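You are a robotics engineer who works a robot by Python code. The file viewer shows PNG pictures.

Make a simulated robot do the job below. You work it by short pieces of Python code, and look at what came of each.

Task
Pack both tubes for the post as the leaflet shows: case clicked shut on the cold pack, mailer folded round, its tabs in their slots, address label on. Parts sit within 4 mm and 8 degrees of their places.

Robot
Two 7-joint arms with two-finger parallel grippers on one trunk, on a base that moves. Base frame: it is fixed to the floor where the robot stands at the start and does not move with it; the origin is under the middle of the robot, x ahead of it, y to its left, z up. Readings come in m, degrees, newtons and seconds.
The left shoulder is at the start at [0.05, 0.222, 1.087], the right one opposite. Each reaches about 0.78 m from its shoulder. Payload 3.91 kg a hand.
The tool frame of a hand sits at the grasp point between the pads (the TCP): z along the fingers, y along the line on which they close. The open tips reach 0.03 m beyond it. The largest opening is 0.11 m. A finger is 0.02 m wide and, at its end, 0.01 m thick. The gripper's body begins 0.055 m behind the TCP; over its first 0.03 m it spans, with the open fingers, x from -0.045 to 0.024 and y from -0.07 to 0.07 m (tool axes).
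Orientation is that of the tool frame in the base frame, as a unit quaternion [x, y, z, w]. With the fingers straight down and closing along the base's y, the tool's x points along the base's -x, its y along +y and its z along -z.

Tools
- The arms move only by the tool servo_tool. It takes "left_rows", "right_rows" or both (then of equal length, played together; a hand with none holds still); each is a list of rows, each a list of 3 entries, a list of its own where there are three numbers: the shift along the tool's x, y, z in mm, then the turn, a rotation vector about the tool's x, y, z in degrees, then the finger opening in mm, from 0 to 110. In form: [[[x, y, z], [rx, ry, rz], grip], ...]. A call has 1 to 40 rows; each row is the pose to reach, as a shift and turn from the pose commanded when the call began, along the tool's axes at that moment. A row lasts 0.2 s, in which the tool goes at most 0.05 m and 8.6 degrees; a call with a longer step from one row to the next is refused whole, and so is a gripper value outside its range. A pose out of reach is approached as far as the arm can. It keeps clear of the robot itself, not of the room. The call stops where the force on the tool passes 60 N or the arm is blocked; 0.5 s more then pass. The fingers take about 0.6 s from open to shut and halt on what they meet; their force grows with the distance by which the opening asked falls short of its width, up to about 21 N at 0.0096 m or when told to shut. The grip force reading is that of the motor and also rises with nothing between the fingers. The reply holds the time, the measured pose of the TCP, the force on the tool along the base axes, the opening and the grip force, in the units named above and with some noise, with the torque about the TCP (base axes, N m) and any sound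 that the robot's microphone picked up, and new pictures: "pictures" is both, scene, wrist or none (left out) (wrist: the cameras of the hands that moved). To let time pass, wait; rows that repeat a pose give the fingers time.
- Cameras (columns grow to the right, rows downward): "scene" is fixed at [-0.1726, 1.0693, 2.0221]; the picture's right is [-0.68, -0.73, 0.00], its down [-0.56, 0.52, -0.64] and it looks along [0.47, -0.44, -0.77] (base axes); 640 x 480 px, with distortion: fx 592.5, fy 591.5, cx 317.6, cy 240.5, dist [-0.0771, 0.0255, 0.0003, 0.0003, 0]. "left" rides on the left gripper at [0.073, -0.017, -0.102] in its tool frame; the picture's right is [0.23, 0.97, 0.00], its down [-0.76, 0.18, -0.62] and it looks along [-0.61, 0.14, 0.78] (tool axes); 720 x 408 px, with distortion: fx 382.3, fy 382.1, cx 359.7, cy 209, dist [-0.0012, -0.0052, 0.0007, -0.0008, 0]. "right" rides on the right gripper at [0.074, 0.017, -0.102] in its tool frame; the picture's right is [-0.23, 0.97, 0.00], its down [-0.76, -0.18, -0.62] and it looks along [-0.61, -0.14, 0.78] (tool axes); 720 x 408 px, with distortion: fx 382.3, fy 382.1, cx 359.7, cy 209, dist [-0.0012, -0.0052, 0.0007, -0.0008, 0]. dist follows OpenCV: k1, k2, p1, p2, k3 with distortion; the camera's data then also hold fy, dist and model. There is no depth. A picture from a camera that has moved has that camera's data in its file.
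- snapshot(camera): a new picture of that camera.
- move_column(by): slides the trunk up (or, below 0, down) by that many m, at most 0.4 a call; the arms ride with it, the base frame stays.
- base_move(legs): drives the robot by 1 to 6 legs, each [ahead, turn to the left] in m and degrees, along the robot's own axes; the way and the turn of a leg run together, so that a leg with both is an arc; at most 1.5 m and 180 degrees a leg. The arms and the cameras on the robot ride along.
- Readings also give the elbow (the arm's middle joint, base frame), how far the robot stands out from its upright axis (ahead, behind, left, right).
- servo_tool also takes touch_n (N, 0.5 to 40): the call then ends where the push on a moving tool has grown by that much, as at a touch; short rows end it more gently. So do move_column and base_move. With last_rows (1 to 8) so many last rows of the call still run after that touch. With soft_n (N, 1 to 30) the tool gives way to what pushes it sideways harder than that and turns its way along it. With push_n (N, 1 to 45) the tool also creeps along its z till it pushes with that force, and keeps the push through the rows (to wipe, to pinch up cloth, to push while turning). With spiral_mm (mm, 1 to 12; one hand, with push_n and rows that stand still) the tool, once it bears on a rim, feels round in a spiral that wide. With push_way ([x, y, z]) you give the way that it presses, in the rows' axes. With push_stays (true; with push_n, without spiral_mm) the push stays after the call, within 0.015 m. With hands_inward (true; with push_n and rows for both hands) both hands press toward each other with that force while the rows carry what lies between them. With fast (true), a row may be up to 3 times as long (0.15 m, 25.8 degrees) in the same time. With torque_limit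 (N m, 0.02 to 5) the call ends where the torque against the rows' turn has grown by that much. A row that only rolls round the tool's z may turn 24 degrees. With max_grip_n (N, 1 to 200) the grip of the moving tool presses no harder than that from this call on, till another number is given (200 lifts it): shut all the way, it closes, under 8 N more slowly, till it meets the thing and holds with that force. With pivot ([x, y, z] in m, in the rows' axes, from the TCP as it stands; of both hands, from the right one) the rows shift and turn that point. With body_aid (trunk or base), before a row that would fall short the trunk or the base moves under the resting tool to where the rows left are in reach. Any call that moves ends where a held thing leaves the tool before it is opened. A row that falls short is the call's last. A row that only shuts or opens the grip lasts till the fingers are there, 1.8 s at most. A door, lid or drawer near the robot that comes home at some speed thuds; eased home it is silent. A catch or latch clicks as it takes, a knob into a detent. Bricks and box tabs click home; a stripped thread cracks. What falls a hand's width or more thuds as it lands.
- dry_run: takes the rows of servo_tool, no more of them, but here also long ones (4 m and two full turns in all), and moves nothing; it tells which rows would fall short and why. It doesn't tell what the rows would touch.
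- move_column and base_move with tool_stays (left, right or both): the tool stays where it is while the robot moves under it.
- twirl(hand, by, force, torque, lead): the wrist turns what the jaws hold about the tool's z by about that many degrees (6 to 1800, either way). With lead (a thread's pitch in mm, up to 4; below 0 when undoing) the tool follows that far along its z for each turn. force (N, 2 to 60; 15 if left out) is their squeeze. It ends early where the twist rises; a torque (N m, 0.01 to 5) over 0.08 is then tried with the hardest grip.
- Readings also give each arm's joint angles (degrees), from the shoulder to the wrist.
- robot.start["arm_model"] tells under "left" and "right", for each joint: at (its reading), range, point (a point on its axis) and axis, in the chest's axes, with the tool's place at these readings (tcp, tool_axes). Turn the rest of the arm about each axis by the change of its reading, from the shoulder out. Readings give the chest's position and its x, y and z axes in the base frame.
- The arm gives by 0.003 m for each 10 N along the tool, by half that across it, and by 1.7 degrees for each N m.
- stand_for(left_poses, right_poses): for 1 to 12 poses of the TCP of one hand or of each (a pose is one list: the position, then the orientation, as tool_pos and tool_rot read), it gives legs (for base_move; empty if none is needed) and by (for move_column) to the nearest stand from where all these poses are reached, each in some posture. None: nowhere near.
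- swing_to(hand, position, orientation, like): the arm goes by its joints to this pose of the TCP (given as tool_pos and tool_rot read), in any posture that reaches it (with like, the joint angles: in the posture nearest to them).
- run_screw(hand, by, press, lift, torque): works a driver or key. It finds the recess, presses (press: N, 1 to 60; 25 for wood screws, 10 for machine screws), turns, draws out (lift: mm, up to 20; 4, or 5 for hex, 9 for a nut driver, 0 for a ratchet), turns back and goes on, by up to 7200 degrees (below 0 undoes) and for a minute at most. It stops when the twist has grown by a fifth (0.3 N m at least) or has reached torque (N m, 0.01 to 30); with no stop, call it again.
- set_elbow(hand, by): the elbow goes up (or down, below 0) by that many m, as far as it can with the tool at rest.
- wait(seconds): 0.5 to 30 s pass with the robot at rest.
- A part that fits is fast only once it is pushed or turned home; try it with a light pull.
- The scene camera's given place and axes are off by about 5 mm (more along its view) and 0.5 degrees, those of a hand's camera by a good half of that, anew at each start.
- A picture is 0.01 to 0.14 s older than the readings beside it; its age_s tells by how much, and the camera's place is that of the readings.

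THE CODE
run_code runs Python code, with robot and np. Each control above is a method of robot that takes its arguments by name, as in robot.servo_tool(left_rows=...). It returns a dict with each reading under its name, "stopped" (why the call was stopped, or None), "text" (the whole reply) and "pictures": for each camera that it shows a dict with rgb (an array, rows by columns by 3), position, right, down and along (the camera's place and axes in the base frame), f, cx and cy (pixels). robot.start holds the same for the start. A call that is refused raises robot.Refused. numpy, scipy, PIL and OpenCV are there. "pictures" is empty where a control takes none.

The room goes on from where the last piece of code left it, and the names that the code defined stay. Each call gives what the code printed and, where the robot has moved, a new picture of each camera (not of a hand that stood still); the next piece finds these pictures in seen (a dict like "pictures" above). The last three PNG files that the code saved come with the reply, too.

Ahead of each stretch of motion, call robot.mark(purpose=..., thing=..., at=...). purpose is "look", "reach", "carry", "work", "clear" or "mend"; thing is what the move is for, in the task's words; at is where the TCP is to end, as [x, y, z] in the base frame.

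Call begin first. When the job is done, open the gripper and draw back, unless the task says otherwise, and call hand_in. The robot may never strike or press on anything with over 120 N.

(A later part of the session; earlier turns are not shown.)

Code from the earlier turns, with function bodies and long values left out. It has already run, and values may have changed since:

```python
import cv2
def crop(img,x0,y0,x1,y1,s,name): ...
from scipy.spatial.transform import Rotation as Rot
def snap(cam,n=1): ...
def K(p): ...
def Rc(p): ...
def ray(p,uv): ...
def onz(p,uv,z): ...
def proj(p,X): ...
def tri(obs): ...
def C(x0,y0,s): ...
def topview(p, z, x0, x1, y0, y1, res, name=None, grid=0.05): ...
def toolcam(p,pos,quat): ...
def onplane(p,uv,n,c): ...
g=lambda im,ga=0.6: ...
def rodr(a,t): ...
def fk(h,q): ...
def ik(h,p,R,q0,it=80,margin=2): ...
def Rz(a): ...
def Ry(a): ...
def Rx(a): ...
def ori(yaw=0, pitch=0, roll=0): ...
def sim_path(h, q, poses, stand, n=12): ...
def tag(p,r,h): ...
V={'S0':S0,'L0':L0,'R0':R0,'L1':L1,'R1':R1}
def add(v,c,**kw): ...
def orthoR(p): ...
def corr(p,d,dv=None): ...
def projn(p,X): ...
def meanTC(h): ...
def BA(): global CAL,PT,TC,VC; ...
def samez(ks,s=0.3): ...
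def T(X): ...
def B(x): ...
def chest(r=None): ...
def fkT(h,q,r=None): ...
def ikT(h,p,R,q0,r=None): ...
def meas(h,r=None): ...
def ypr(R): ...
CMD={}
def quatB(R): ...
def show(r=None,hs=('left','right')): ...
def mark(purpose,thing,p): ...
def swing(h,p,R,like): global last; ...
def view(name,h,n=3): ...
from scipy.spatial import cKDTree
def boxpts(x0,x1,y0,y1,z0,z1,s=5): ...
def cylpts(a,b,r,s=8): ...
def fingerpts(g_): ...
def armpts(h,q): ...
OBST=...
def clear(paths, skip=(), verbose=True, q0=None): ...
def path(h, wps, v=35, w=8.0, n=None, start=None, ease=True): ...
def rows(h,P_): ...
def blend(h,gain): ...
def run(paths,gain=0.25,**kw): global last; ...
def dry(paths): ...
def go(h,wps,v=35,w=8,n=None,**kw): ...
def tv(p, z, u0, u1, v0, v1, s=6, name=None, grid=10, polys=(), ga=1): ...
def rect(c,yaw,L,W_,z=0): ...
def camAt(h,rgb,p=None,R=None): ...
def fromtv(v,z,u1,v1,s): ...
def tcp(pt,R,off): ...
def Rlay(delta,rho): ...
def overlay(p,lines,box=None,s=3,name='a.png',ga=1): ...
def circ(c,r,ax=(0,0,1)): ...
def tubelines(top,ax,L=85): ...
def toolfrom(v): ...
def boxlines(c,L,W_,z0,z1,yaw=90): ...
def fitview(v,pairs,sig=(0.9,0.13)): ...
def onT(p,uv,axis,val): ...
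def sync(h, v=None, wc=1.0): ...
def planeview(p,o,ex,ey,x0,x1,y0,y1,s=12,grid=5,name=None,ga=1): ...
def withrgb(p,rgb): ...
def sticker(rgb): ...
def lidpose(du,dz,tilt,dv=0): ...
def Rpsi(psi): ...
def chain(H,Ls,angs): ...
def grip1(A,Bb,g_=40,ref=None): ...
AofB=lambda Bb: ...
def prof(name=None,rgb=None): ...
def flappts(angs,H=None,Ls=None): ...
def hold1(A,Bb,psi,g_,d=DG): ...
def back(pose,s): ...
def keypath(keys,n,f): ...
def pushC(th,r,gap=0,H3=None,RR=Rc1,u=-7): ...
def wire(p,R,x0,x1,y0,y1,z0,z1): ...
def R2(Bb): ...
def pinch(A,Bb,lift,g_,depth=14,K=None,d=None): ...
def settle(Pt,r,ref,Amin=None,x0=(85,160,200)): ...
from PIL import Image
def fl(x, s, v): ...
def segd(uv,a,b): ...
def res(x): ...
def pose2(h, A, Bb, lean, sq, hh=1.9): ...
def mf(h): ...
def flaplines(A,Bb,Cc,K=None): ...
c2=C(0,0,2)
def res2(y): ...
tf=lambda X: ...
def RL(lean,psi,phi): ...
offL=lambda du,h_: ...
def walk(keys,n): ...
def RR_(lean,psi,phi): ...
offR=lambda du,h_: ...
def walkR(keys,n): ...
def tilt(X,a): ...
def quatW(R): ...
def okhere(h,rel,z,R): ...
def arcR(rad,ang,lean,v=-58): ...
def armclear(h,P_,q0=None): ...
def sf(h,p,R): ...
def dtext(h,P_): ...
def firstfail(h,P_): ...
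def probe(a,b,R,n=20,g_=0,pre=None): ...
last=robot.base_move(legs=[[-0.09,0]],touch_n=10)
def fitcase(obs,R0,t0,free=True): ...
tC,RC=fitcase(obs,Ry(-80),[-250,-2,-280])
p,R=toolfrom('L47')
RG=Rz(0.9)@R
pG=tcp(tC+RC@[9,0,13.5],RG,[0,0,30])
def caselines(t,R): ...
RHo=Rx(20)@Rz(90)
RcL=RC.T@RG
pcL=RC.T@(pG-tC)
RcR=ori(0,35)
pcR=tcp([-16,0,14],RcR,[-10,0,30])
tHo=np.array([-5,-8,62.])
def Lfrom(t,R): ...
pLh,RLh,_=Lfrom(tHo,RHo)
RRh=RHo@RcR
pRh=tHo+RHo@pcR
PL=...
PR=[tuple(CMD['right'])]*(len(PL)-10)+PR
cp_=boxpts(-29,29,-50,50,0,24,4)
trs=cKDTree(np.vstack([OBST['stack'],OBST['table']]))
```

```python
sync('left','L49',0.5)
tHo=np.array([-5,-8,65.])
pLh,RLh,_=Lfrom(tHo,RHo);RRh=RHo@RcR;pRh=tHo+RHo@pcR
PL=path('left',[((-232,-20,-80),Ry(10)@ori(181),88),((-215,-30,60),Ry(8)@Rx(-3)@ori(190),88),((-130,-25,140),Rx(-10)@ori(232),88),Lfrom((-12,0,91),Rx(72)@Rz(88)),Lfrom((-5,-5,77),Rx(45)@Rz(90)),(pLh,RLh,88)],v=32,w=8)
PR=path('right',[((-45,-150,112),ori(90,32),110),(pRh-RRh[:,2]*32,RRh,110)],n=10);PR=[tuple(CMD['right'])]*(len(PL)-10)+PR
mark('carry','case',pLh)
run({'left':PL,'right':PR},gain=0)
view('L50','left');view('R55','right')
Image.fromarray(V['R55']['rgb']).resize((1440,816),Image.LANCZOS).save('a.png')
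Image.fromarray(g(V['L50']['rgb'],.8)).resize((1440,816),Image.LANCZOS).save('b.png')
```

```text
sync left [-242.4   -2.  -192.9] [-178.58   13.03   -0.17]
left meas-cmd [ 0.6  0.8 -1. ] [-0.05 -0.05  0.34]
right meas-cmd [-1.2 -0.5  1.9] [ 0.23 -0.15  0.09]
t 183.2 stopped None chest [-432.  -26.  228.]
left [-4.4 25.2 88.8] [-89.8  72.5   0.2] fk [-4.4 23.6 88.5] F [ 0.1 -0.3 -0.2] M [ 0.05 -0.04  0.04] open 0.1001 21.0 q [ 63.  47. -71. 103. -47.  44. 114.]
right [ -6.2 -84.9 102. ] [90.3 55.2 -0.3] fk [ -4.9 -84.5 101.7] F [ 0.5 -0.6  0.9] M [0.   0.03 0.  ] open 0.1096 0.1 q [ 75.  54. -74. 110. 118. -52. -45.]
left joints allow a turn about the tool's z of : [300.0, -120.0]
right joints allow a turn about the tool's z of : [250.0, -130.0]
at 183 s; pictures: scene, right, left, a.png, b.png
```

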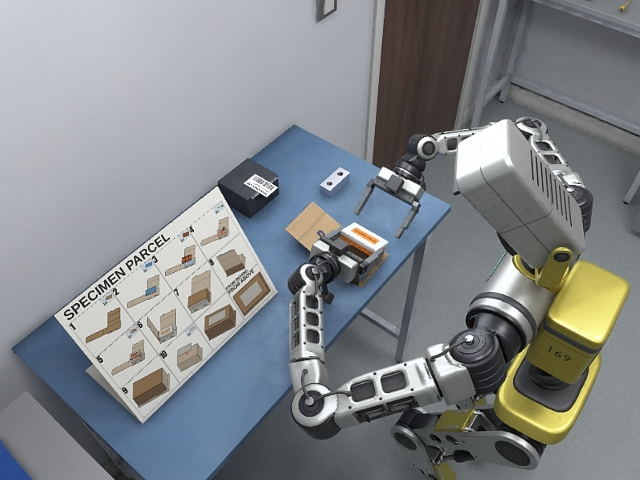

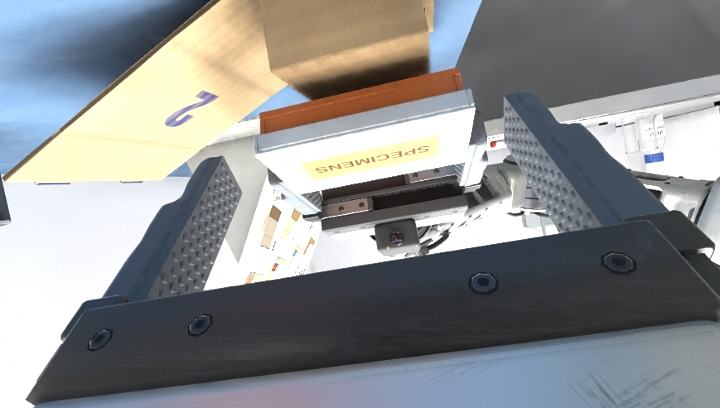

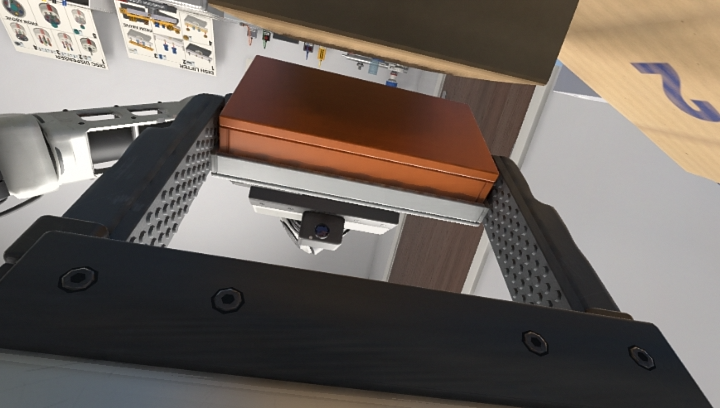

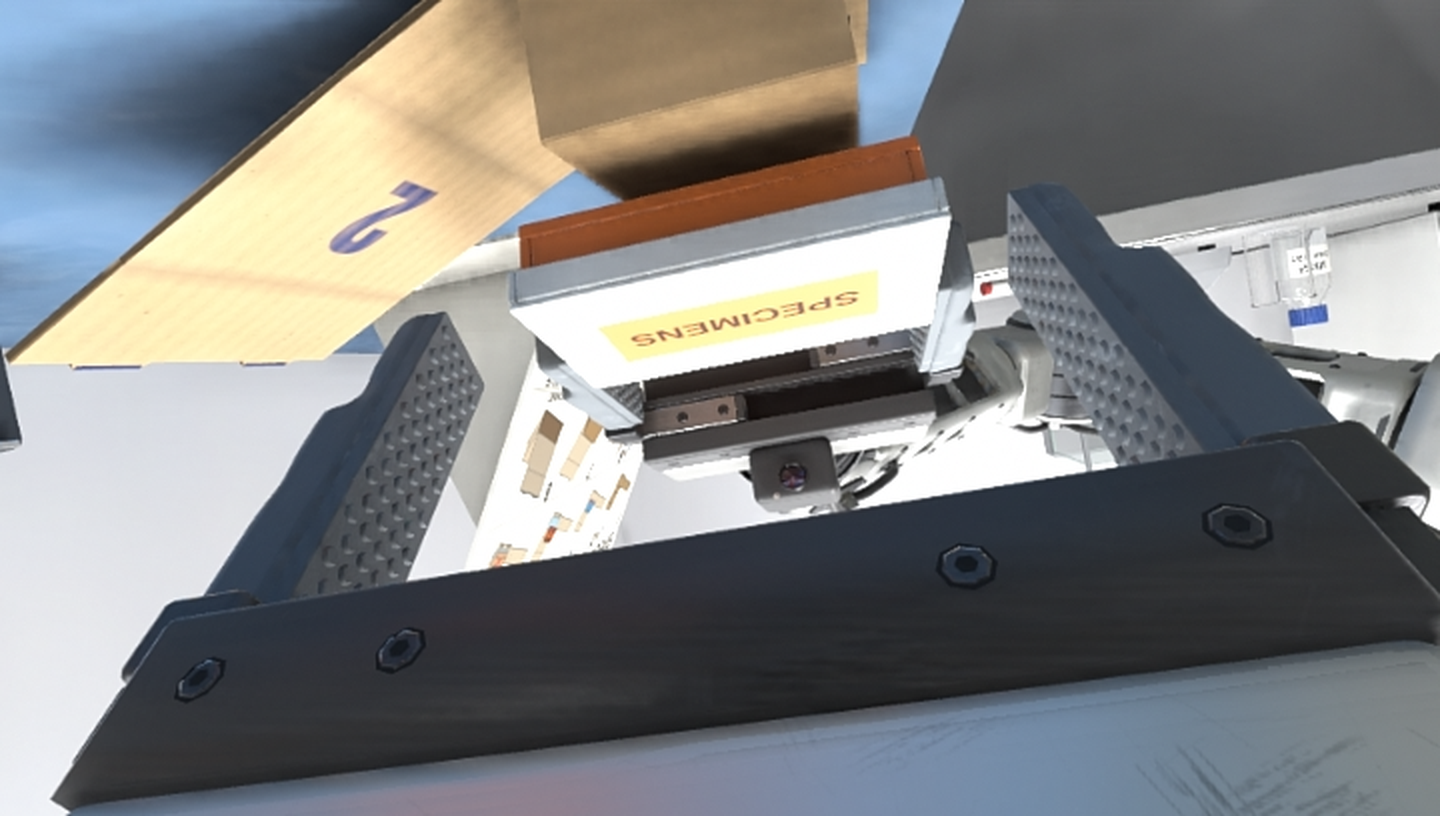

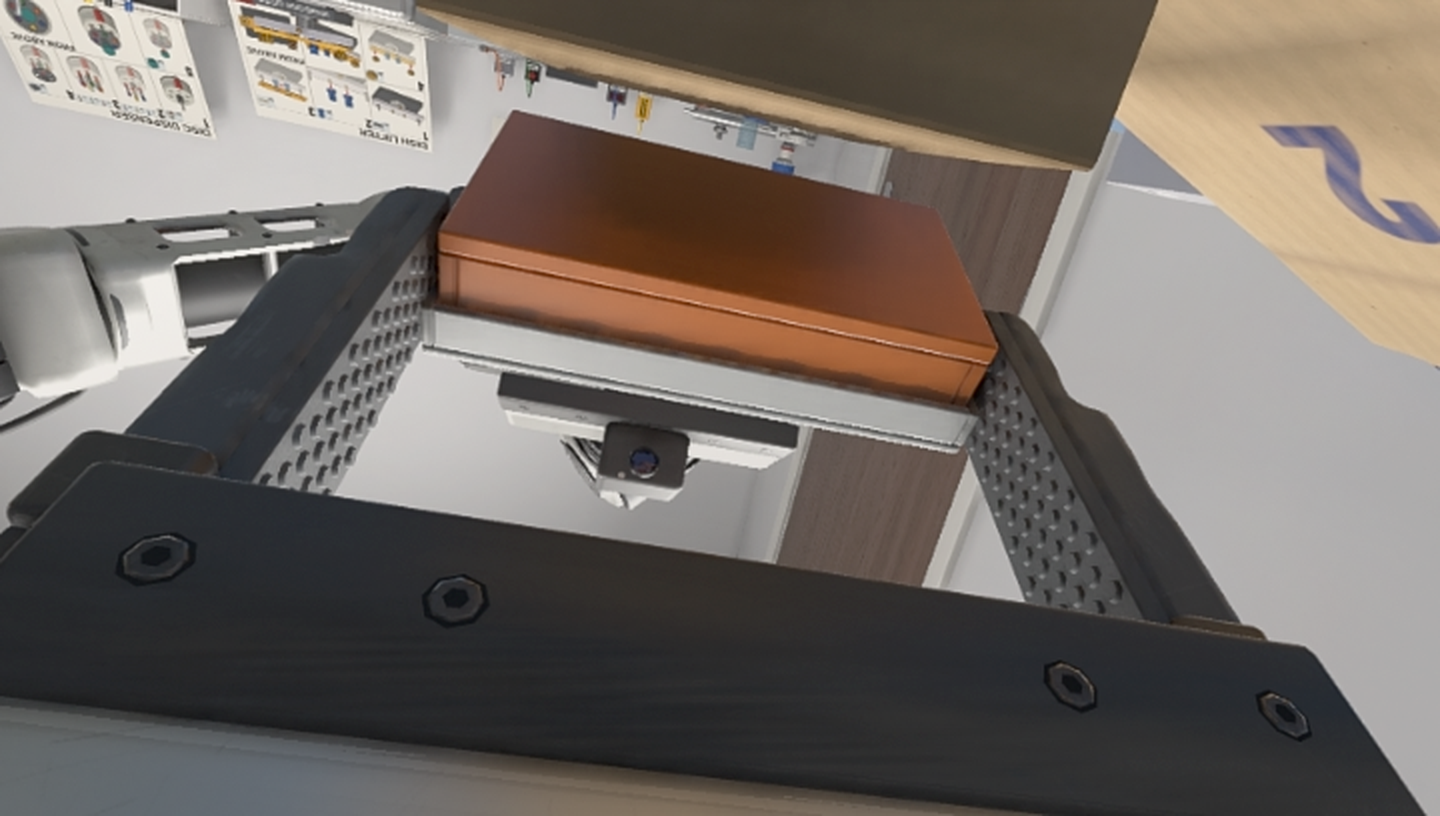

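```python
names=[k for k in V if k in('L11','L12','L13','L14','L15','L16','L17','R13','R14','R15','R16','R17','R18','R19','R20')]
tiles=[]
for k in names:
    im=tv(VC[k],38,-40,40,-60,60,3,grid=200).copy();cv2.putText(im,k,(5,230),0,.7,(255,0,0),2);tiles.append(im)
while len(tiles)%4:tiles.append(np.zeros_like(tiles[0]))
Image.fromarray(np.vstack([np.hstack(tiles[i:i+4]) for i in range(0,len(tiles),4)])).save('a.png')
cam=VC['R55']
obs=[(cam,('t',-1,1),c2(918,136)),(cam,('t',-1,-1),c2(519,226)),(cam,('l',-1,1),c2(942,177)),(cam,('l',-1,-1),c2(510,272)),(cam,('L',-1,1),c2(951,213)),(cam,('L',-1,-1),c2(510,309)),(cam,('L',1,-1),c2(595,389)),(cam,('L',1,1),c2(929,323))]
tC,RC=fitcase(obs,RHo,tHo)
planeview(cam,tC+RC@[0,0,24],RC@[0,-1,0],RC@[1,0,0],-60,60,-40,40,6,100,'b.png')
p,R=toolfrom('R55');print('tool',p.round(1),ypr(R).round(2));print('target',tC+RC@pcR,ypr(RC@RcR))
```

```text
[-3.99 -8.83 64.3   0.85 -0.53 -0.82 29.46 50.23 13.56 22.91] [-0.4 -0.4  0.  -0.  -0.1  0.  -0.5  0.2  0.4  0.4  0.6 -0.4  0.1  0.1  0.   0.1]
tool [ -5.  -85.1 101.3] [90.33 55.08 -0.32]
target [ -4.861 -59.195  80.249] [89.949 55.849 -0.934]
at 183 s; pictures: a.png, b.png
```

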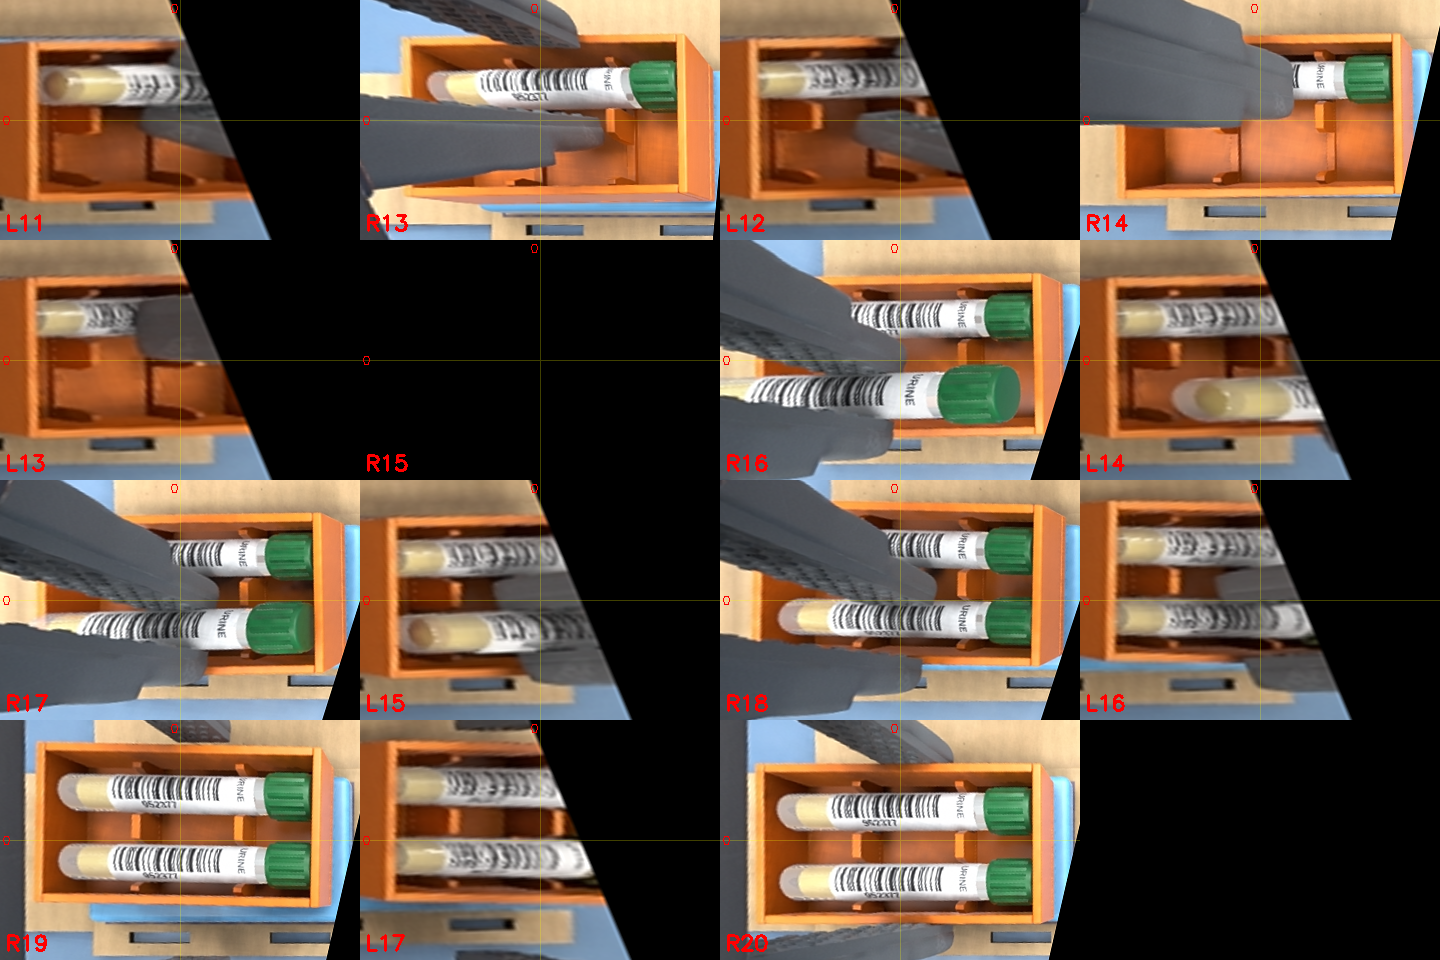

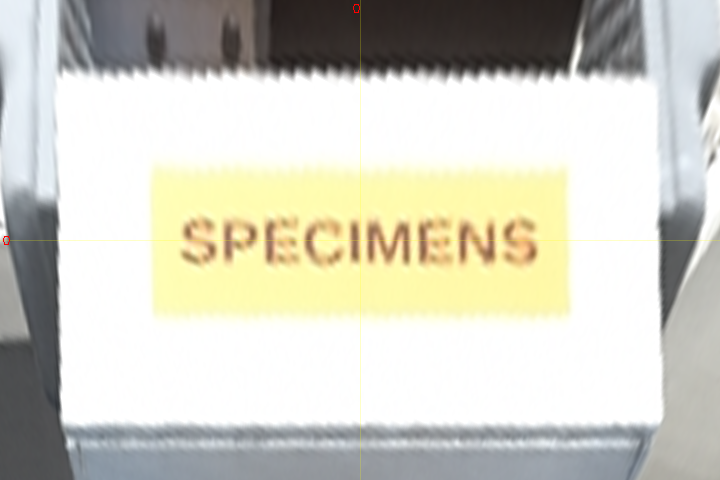

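```python
names=['L19','R24','L20','R25','R26','R27','R28','R29']
tiles=[]
for k in names:
    im=tv(VC[k],38,-40,40,-60,60,3,grid=200).copy();cv2.putText(im,k,(5,230),0,.7,(255,0,0),2);tiles.append(im)
Image.fromarray(np.vstack([np.hstack(tiles[i:i+4]) for i in range(0,len(tiles),4)])).save('a.png')
CMD['right']=[p,R,110]
# closing axis parallel to the left hand's
yl=meas('left')[1][:,1];yl=yl*np.sign(yl@R[:,1]);yl=(yl+RC[:,1]*np.sign(RC[:,1]@yl));yl/=np.linalg.norm(yl)
Rn=Rot.from_rotvec(np.cross(R[:,1],yl)).as_matrix()@R;print(ypr(Rn))
pn=tC+RC@pcR
mark('reach','case (from the left hand)',pn)
run({'right':path('right',[(pn,Rn,110)],n=4)},gain=0)
view('R56','right')
overlay(VC['R56'],caselines(tC,RC),(130,0,620,280),2.8,'b.png',1.3)
```

```text
[90.165 55.077 -0.499]
right meas-cmd [-0.8  0.9  0.1] [-0.11  0.05  0.01]
t 184.4 stopped None chest [-432.  -26.  228.]
right [ -5.6 -58.3  80.3] [90.1 55.  -0.4] fk [ -4.2 -58.9  80.7] F [-1.6 -0.6  0.7] M [-0.   -0.03  0.01] open 0.1096 0.0 q [ 73.  50. -77. 110. 113. -48. -42.]
right joints allow a turn about the tool's z of : [250.0, -130.0]
at 184 s; pictures: scene, right, a.png, b.png
```

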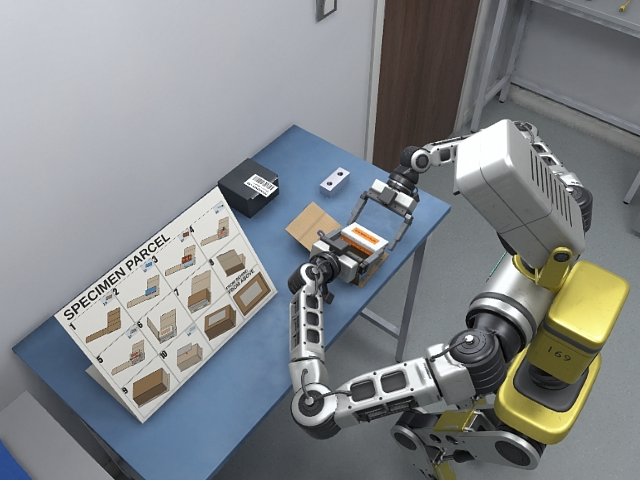

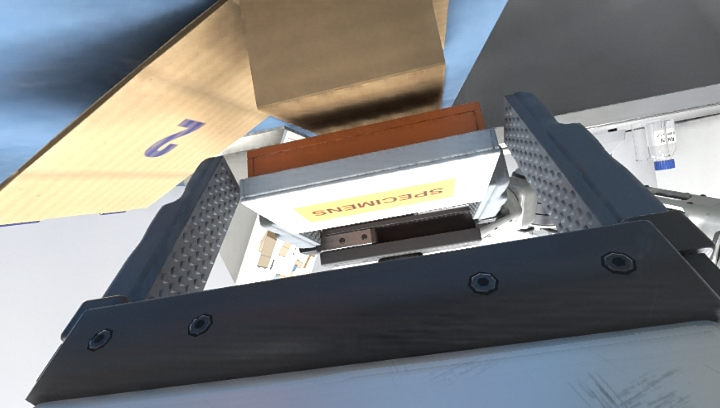

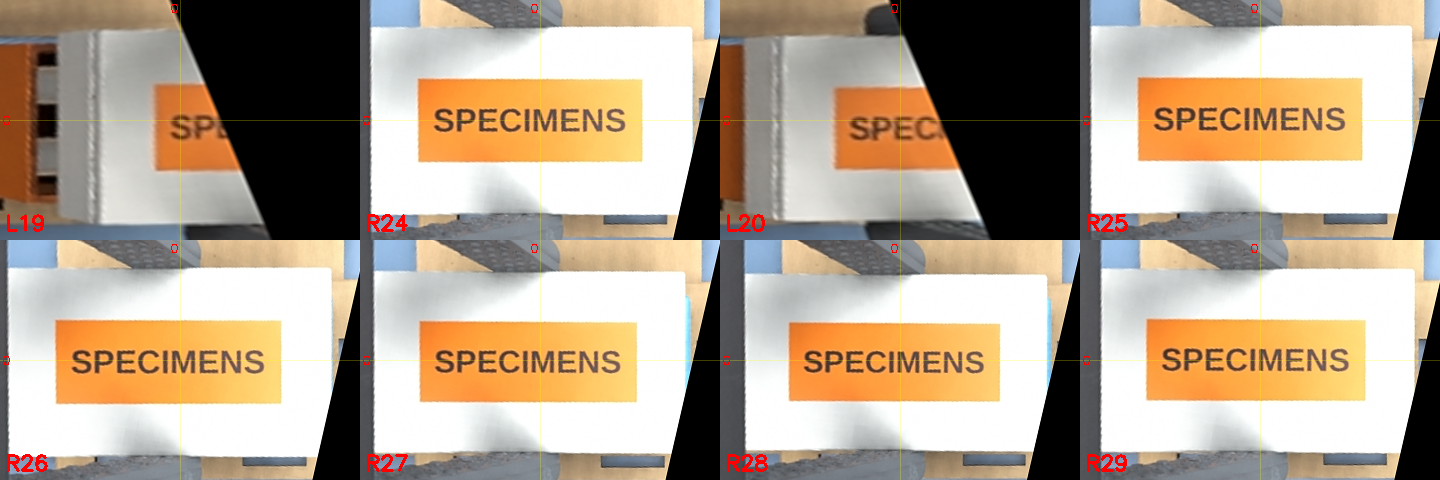

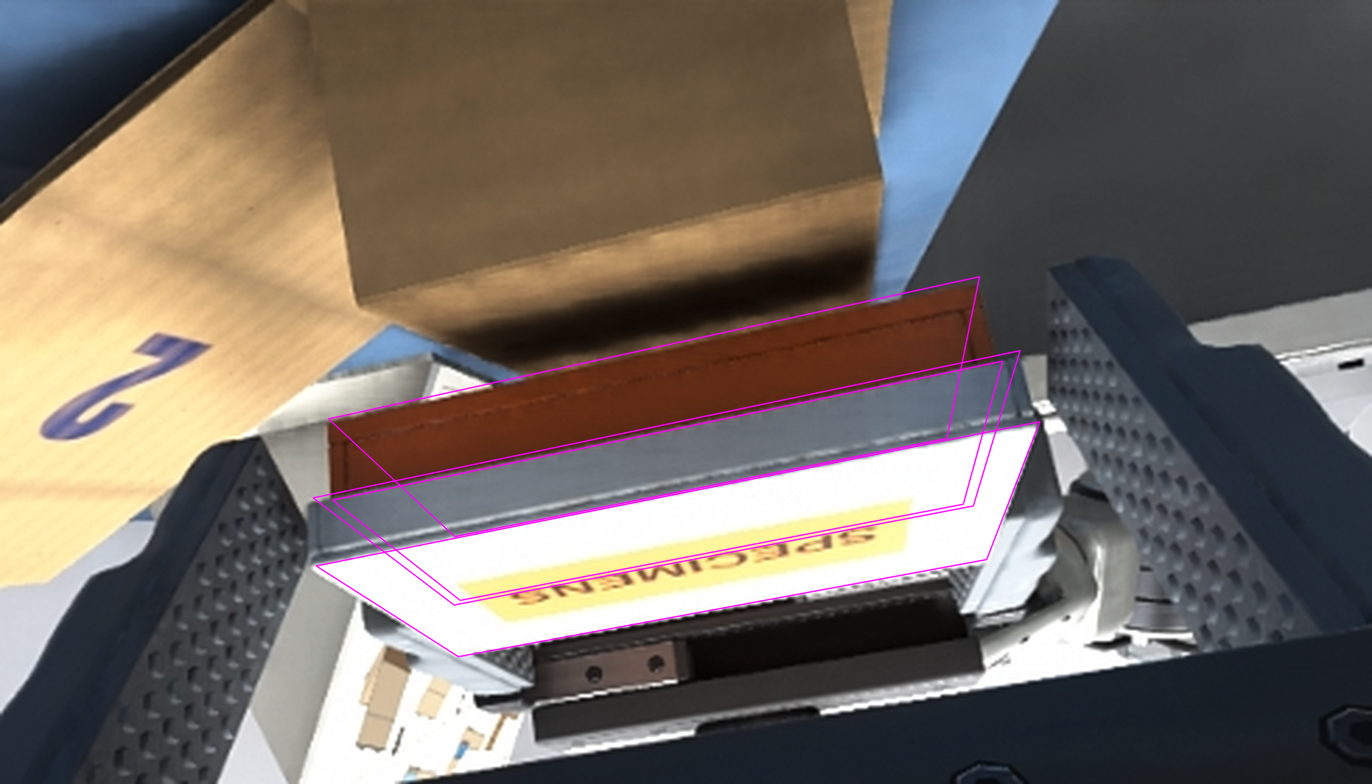

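```python
pn=pn+[0.6,0,0]
run({'right':[(pn,Rn,88)]},gain=0)
if 0.097<last['right_opening']<0.102 and last['right_finger_force']>15:
    pl,Rl,_=CMD['left']
    run({'left':[(pl,Rl,110)]},gain=0)
    run({'left':path('left',[(pl-Rl[:,2]*35,Rl,110)],n=3)},gain=0)
view('R57','right');view('L51','left')
crop(g(V['R57']['rgb'],1.2),215,85,525,250,4.6,'a.png')
```

```text
right meas-cmd [-0.5  2.1 -0. ] [-0.03  0.12  0.04]
t 185.2 stopped None chest [-432.  -26.  228.]
right [ -4.7 -57.1  80.2] [90.  55.  -0.3] fk [ -4.2 -57.8  80.8] F [-0.7 -0.2  0. ] M [-0.02  0.01  0.04] open 0.1002 20.9 q [ 73.  50. -77. 109. 113. -48. -42.]
right joints allow a turn about the tool's z of : [250.0, -130.0]
left meas-cmd [ 0.5  0.5 -0.9] [-0.01 -0.1   0.27]
t 185.8 stopped None chest [-432.  -26.  228.]
left [-4.5 24.9 88.9] [-90.   72.4   0.3] fk [-4.1 23.6 88.8] F [-0.2 -0.3  0.5] M [-0.01  0.01 -0.02] open 0.1101 0.2 q [ 63.  47. -71. 103. -47.  44. 114.]
left_mean force : [0.51, 0.13, -0.11]
right_mean force : [-0.56, -0.56, -0.11]
left joints allow a turn about the tool's z of : [300.0, -120.0]
left meas-cmd [-1.8  0.8 -2.4] [ 0.06 -0.04  0.22]
t 186.8 stopped None chest [-432.  -26.  228.]
left [-6.8 58.6 98. ] [-89.9  72.3   0.1] fk [-5.5 57.2 98.8] F [-0.3 -0.5  0.6] M [-0.02  0.    0.01] open 0.1101 0.1 q [ 63.  52. -68. 104. -43.  49. 111.]
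left joints allow a turn about the tool's z of : [300.0, -120.0]
at 187 s; pictures: scene, right, left, a.png
```

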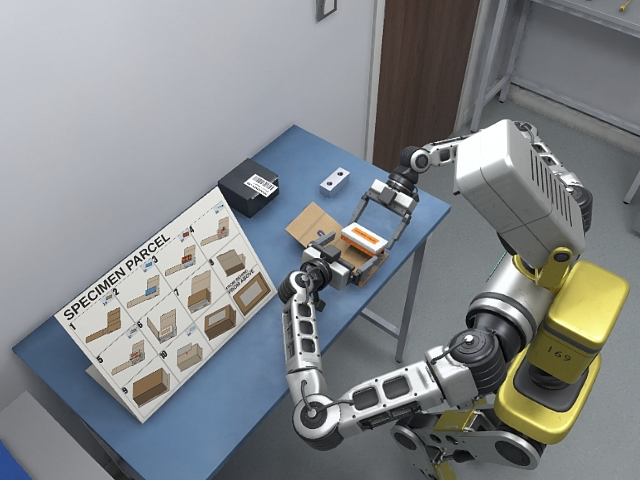

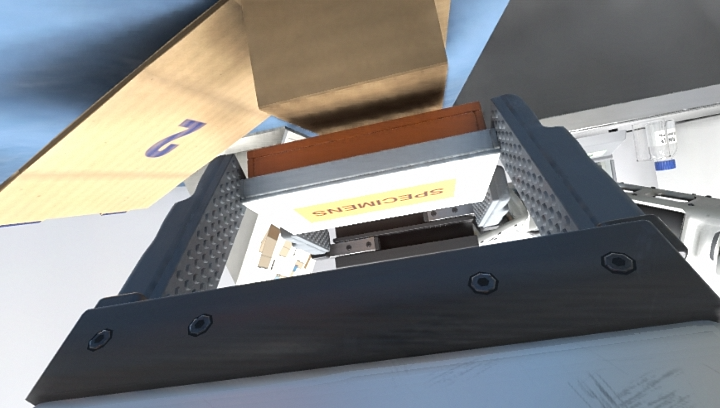

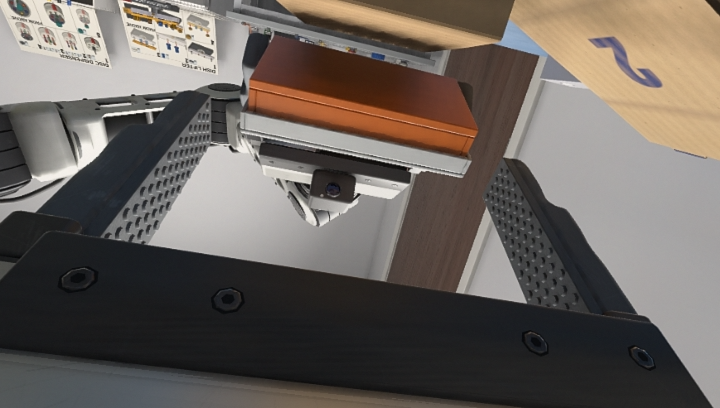

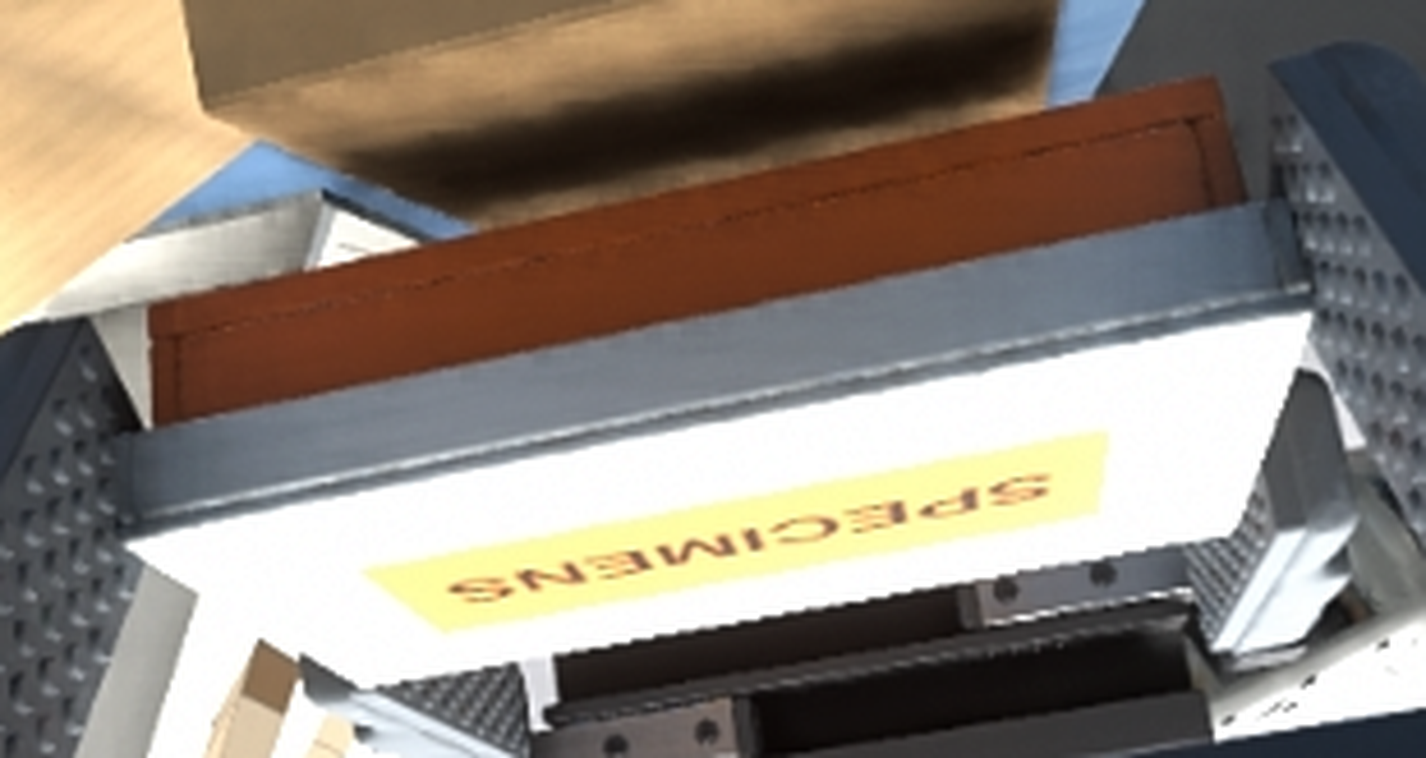

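```python
ce=C(215,85,4.6);cam=VC['R57'];camL=VC['L51']
obs=[(cam,('t',-1,1),ce(1215,74)),(cam,('t',-1,-1),ce(147,307)),(cam,('l',-1,1),ce(1283,194)),(cam,('l',-1,-1),ce(118,435)),(cam,('L',-1,1),ce(1313,309)),(cam,('L',-1,-1),ce(122,544)),(cam,('L',1,-1),ce(352,691)),(cam,('L',1,1),ce(1231,536))]
tC,RC=fitcase(obs,RHo,tHo);p,R=toolfrom('R57')
RcR=RC.T@R;pcR=RC.T@(p-tC);print(pcR,ypr(RcR),'tip corner',pcR+RcR@[-10,0,30])
RcR=ori(0,ypr(RcR)[1]);pcR[1]=0
sync('right','R57');sync('left','L51')
def Rfrom(t,R=np.eye(3),g_=88):return (np.array(t,float)+R@pcR,R@RcR,g_)
PR=path('right',[Rfrom((-35,-14,70),Rz(55)@Ry(-12)),Rfrom((-78,0,58),Rz(2))],v=30,w=7.5)
PL=path('left',[((-25,100,85),ori(270,66),110),((-55,114,50),ori(270,58),110)],n=7);PL+=[PL[-1]]*(len(PR)-7)
clear({'left':PL,'right':PR});dry({'left':PL,'right':PR})
print([round(trs.query(((cp_-pcR)@RcR)@R.T+p)[0].min()) for p,R,_ in PR])
mark('carry','case',Rfrom((-26,0,14.5),Rz(2))[0])
run({'left':PL,'right':PR},gain=0)
view('R58','right');view('L52','left')
Image.fromarray(np.ascontiguousarray(V['R58']['rgb'][::-1,::-1])).resize((1440,816),Image.LANCZOS).save('a.png')
Image.fromarray(np.ascontiguousarray(g(V['L52']['rgb'],.8)[::-1,::-1])).resize((1440,816),Image.LANCZOS).save('b.png')
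```

```text
[-4.06 -8.96 64.28  1.23 -0.47 -0.7  28.82 50.36 13.21 23.49] [-0.4  0.2 -0.2 -0.5  0.   0.3 -0.1 -0.   0.4  0.  -0.1 -0.   0.8  0.4 -0.3 -0.3]
[-40.403  -0.352  32.698] [ 0.02  33.688  0.445] tip corner [-15.443  -0.111  13.284]
sync right [ -4.1 -58.2  80.3] [90.02 54.95 -0.43]
sync left [-5.8 57.7 98.8] [-90.09  72.35   0.31]
{'l -ikerr': (-0.1, 0), 'l fing/table': (28.1, 6), 'l fing/stack': (23.1, 5), 'l fing/flap': (46.4, 13), 'l body/table': (15.6, 6), 'r -ikerr': (-1.7, 7), 'r fing/stack': (14.1, 0), 'r fing/flap': (44.7, 0), 'hands': (35.1, 13)} {'left': [63.0, 65.0, -73.0, 114.0, -53.0, 52.0, 115.0], 'right': [88.0, 7.0, -84.0, 130.0, 62.0, -113.0, 115.0]}
every row is in reach
[11, 14, 16, 18, 19, 19, 18, 19, 19, 19, 18, 16, 14, 14]
left meas-cmd [-0.4  0.5  0.7] [-0.36  0.08 -0.12]
right meas-cmd [-0.3  1.2  0.7] [ 0.07  0.09 -0.16]
t 189.9 stopped None chest [-434.  -26.  229.]
left [-55.4 114.5  50.7] [-90.   58.4  -0.2] fk [-55.7 114.6  51.7] F [-0.4  0.2  0.8] M [ 0.03  0.01 -0.01] open 0.1101 0.1 q [ 63.  65. -73. 113. -53.  52. 115.]
right [-118.7   -0.2   91.4] [ 1.8 33.6  0.1] fk [-118.9   -0.5   91.5] F [ 0.6 -0.1 -0.1] M [-0.03  0.    0.02] open 0.1002 20.7 q [  97.    8.  -90.  130.   67. -104.  120.]
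left joints allow a turn about the tool's z of : [300.0, -60.0]
right joints allow a turn about the tool's z of : [50.0, -300.0]
at 190 s; pictures: scene, right, left, a.png, b.png
```

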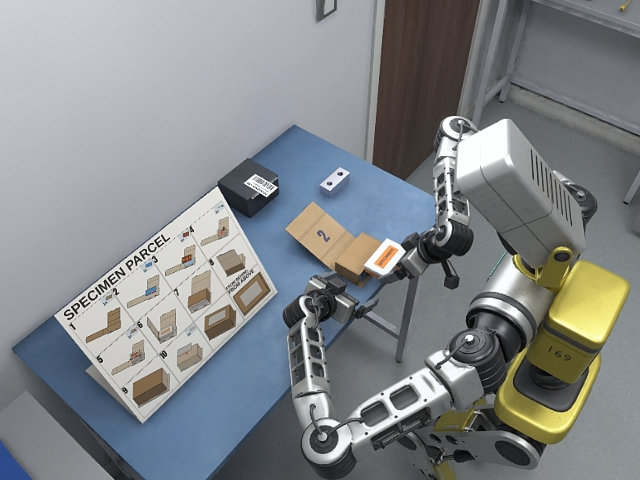

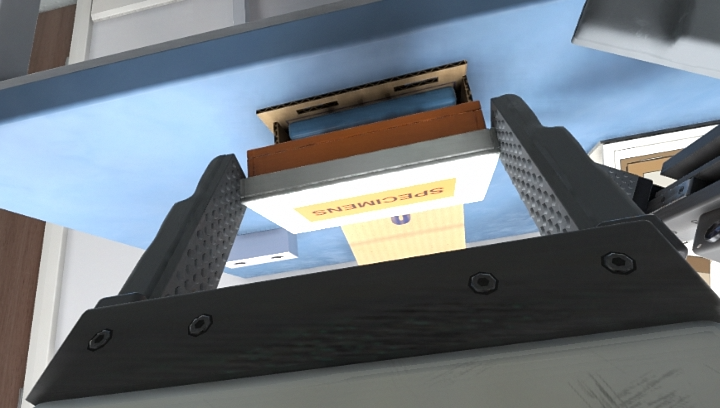

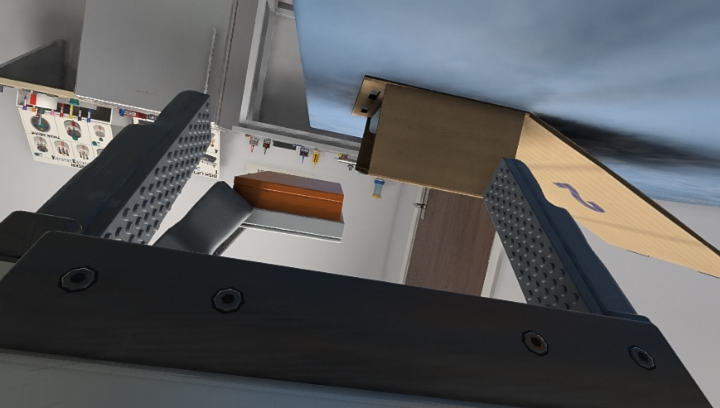

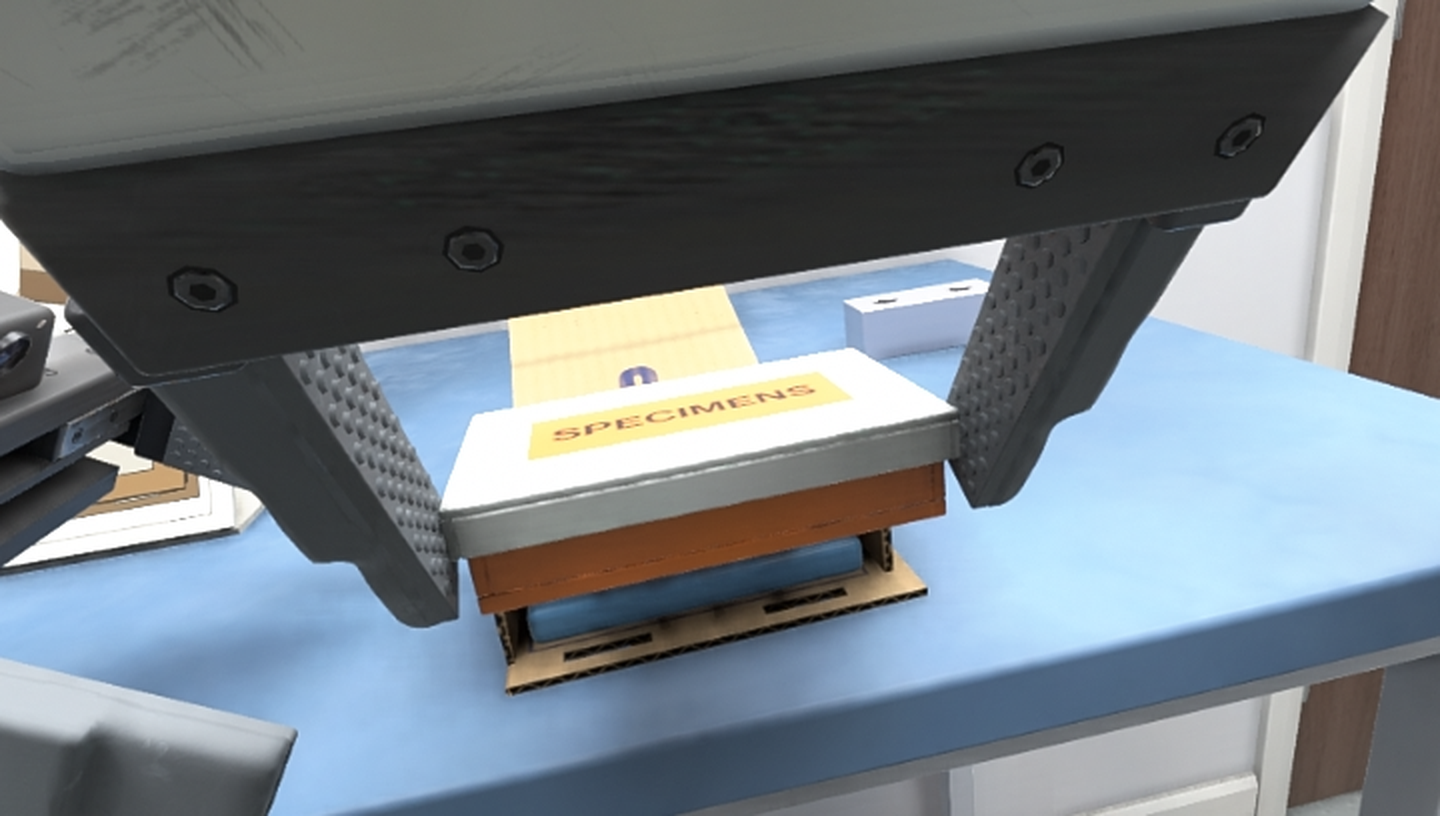

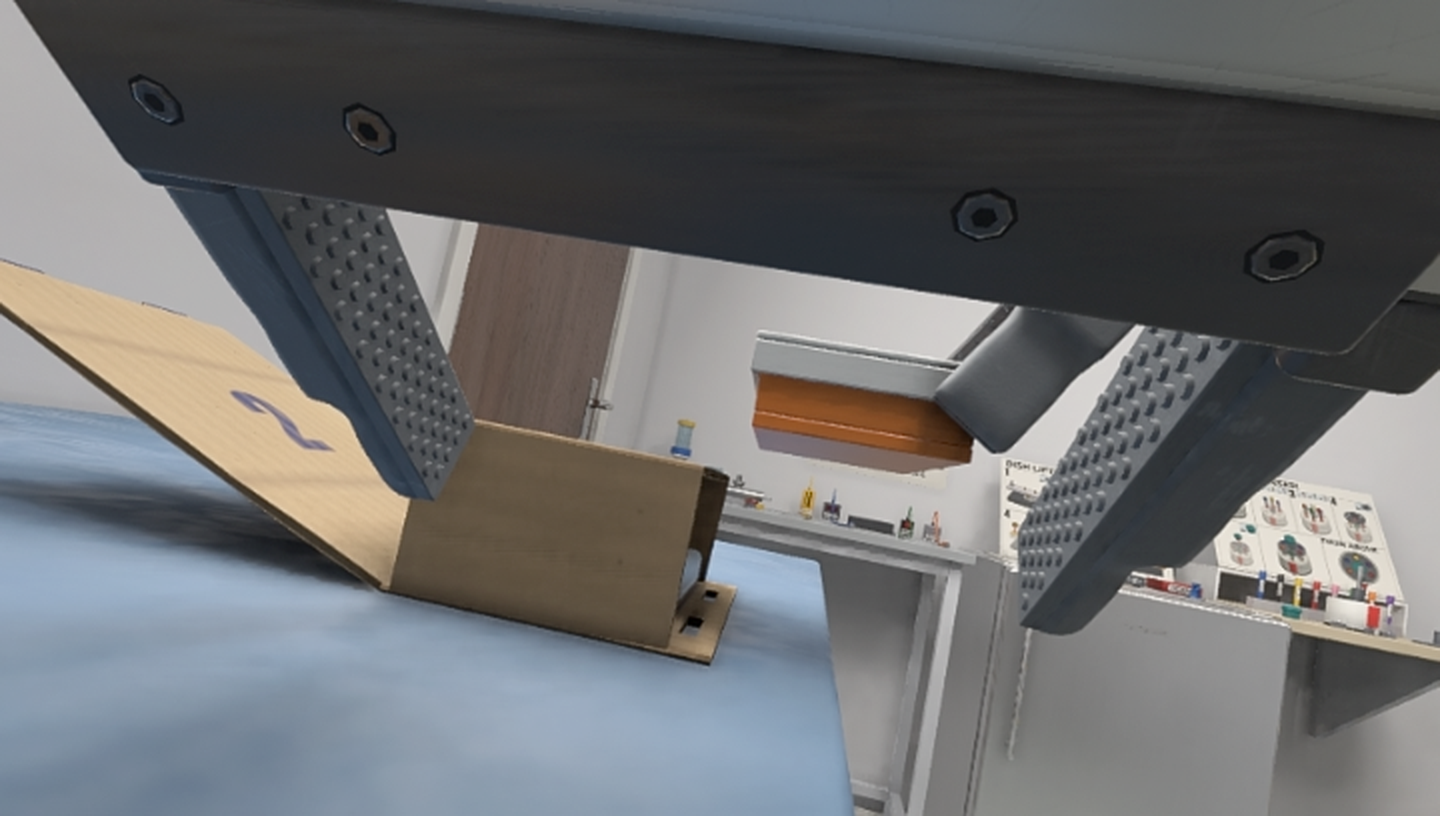

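```python
crop(g(V['R58']['rgb'],.75),245,50,485,160,6,'a.png')
crop(g(V['L52']['rgb'],.7),330,60,550,210,6,'b.png')
a=tv(VC['L44'],3.3,-60,-20,-75,10,12,ga=.7);Image.fromarray(a).save('c.png')
for k in('pA','pB','pC','pD'):print(k,T(PT[k]))
print(np.linalg.norm(T(PT['pA'])-T(PT['pB'])),np.linalg.norm(T(PT['pA'])-T(PT['pD'])))
```

```text
pA [146.832 119.744  10.908]
pB [184.916 160.349  10.877]
pC [260.436  90.524  10.908]
pD [221.651  49.956  10.916]
55.67015221624213 102.31472849230708
at 190 s; pictures: a.png, b.png, c.png
```

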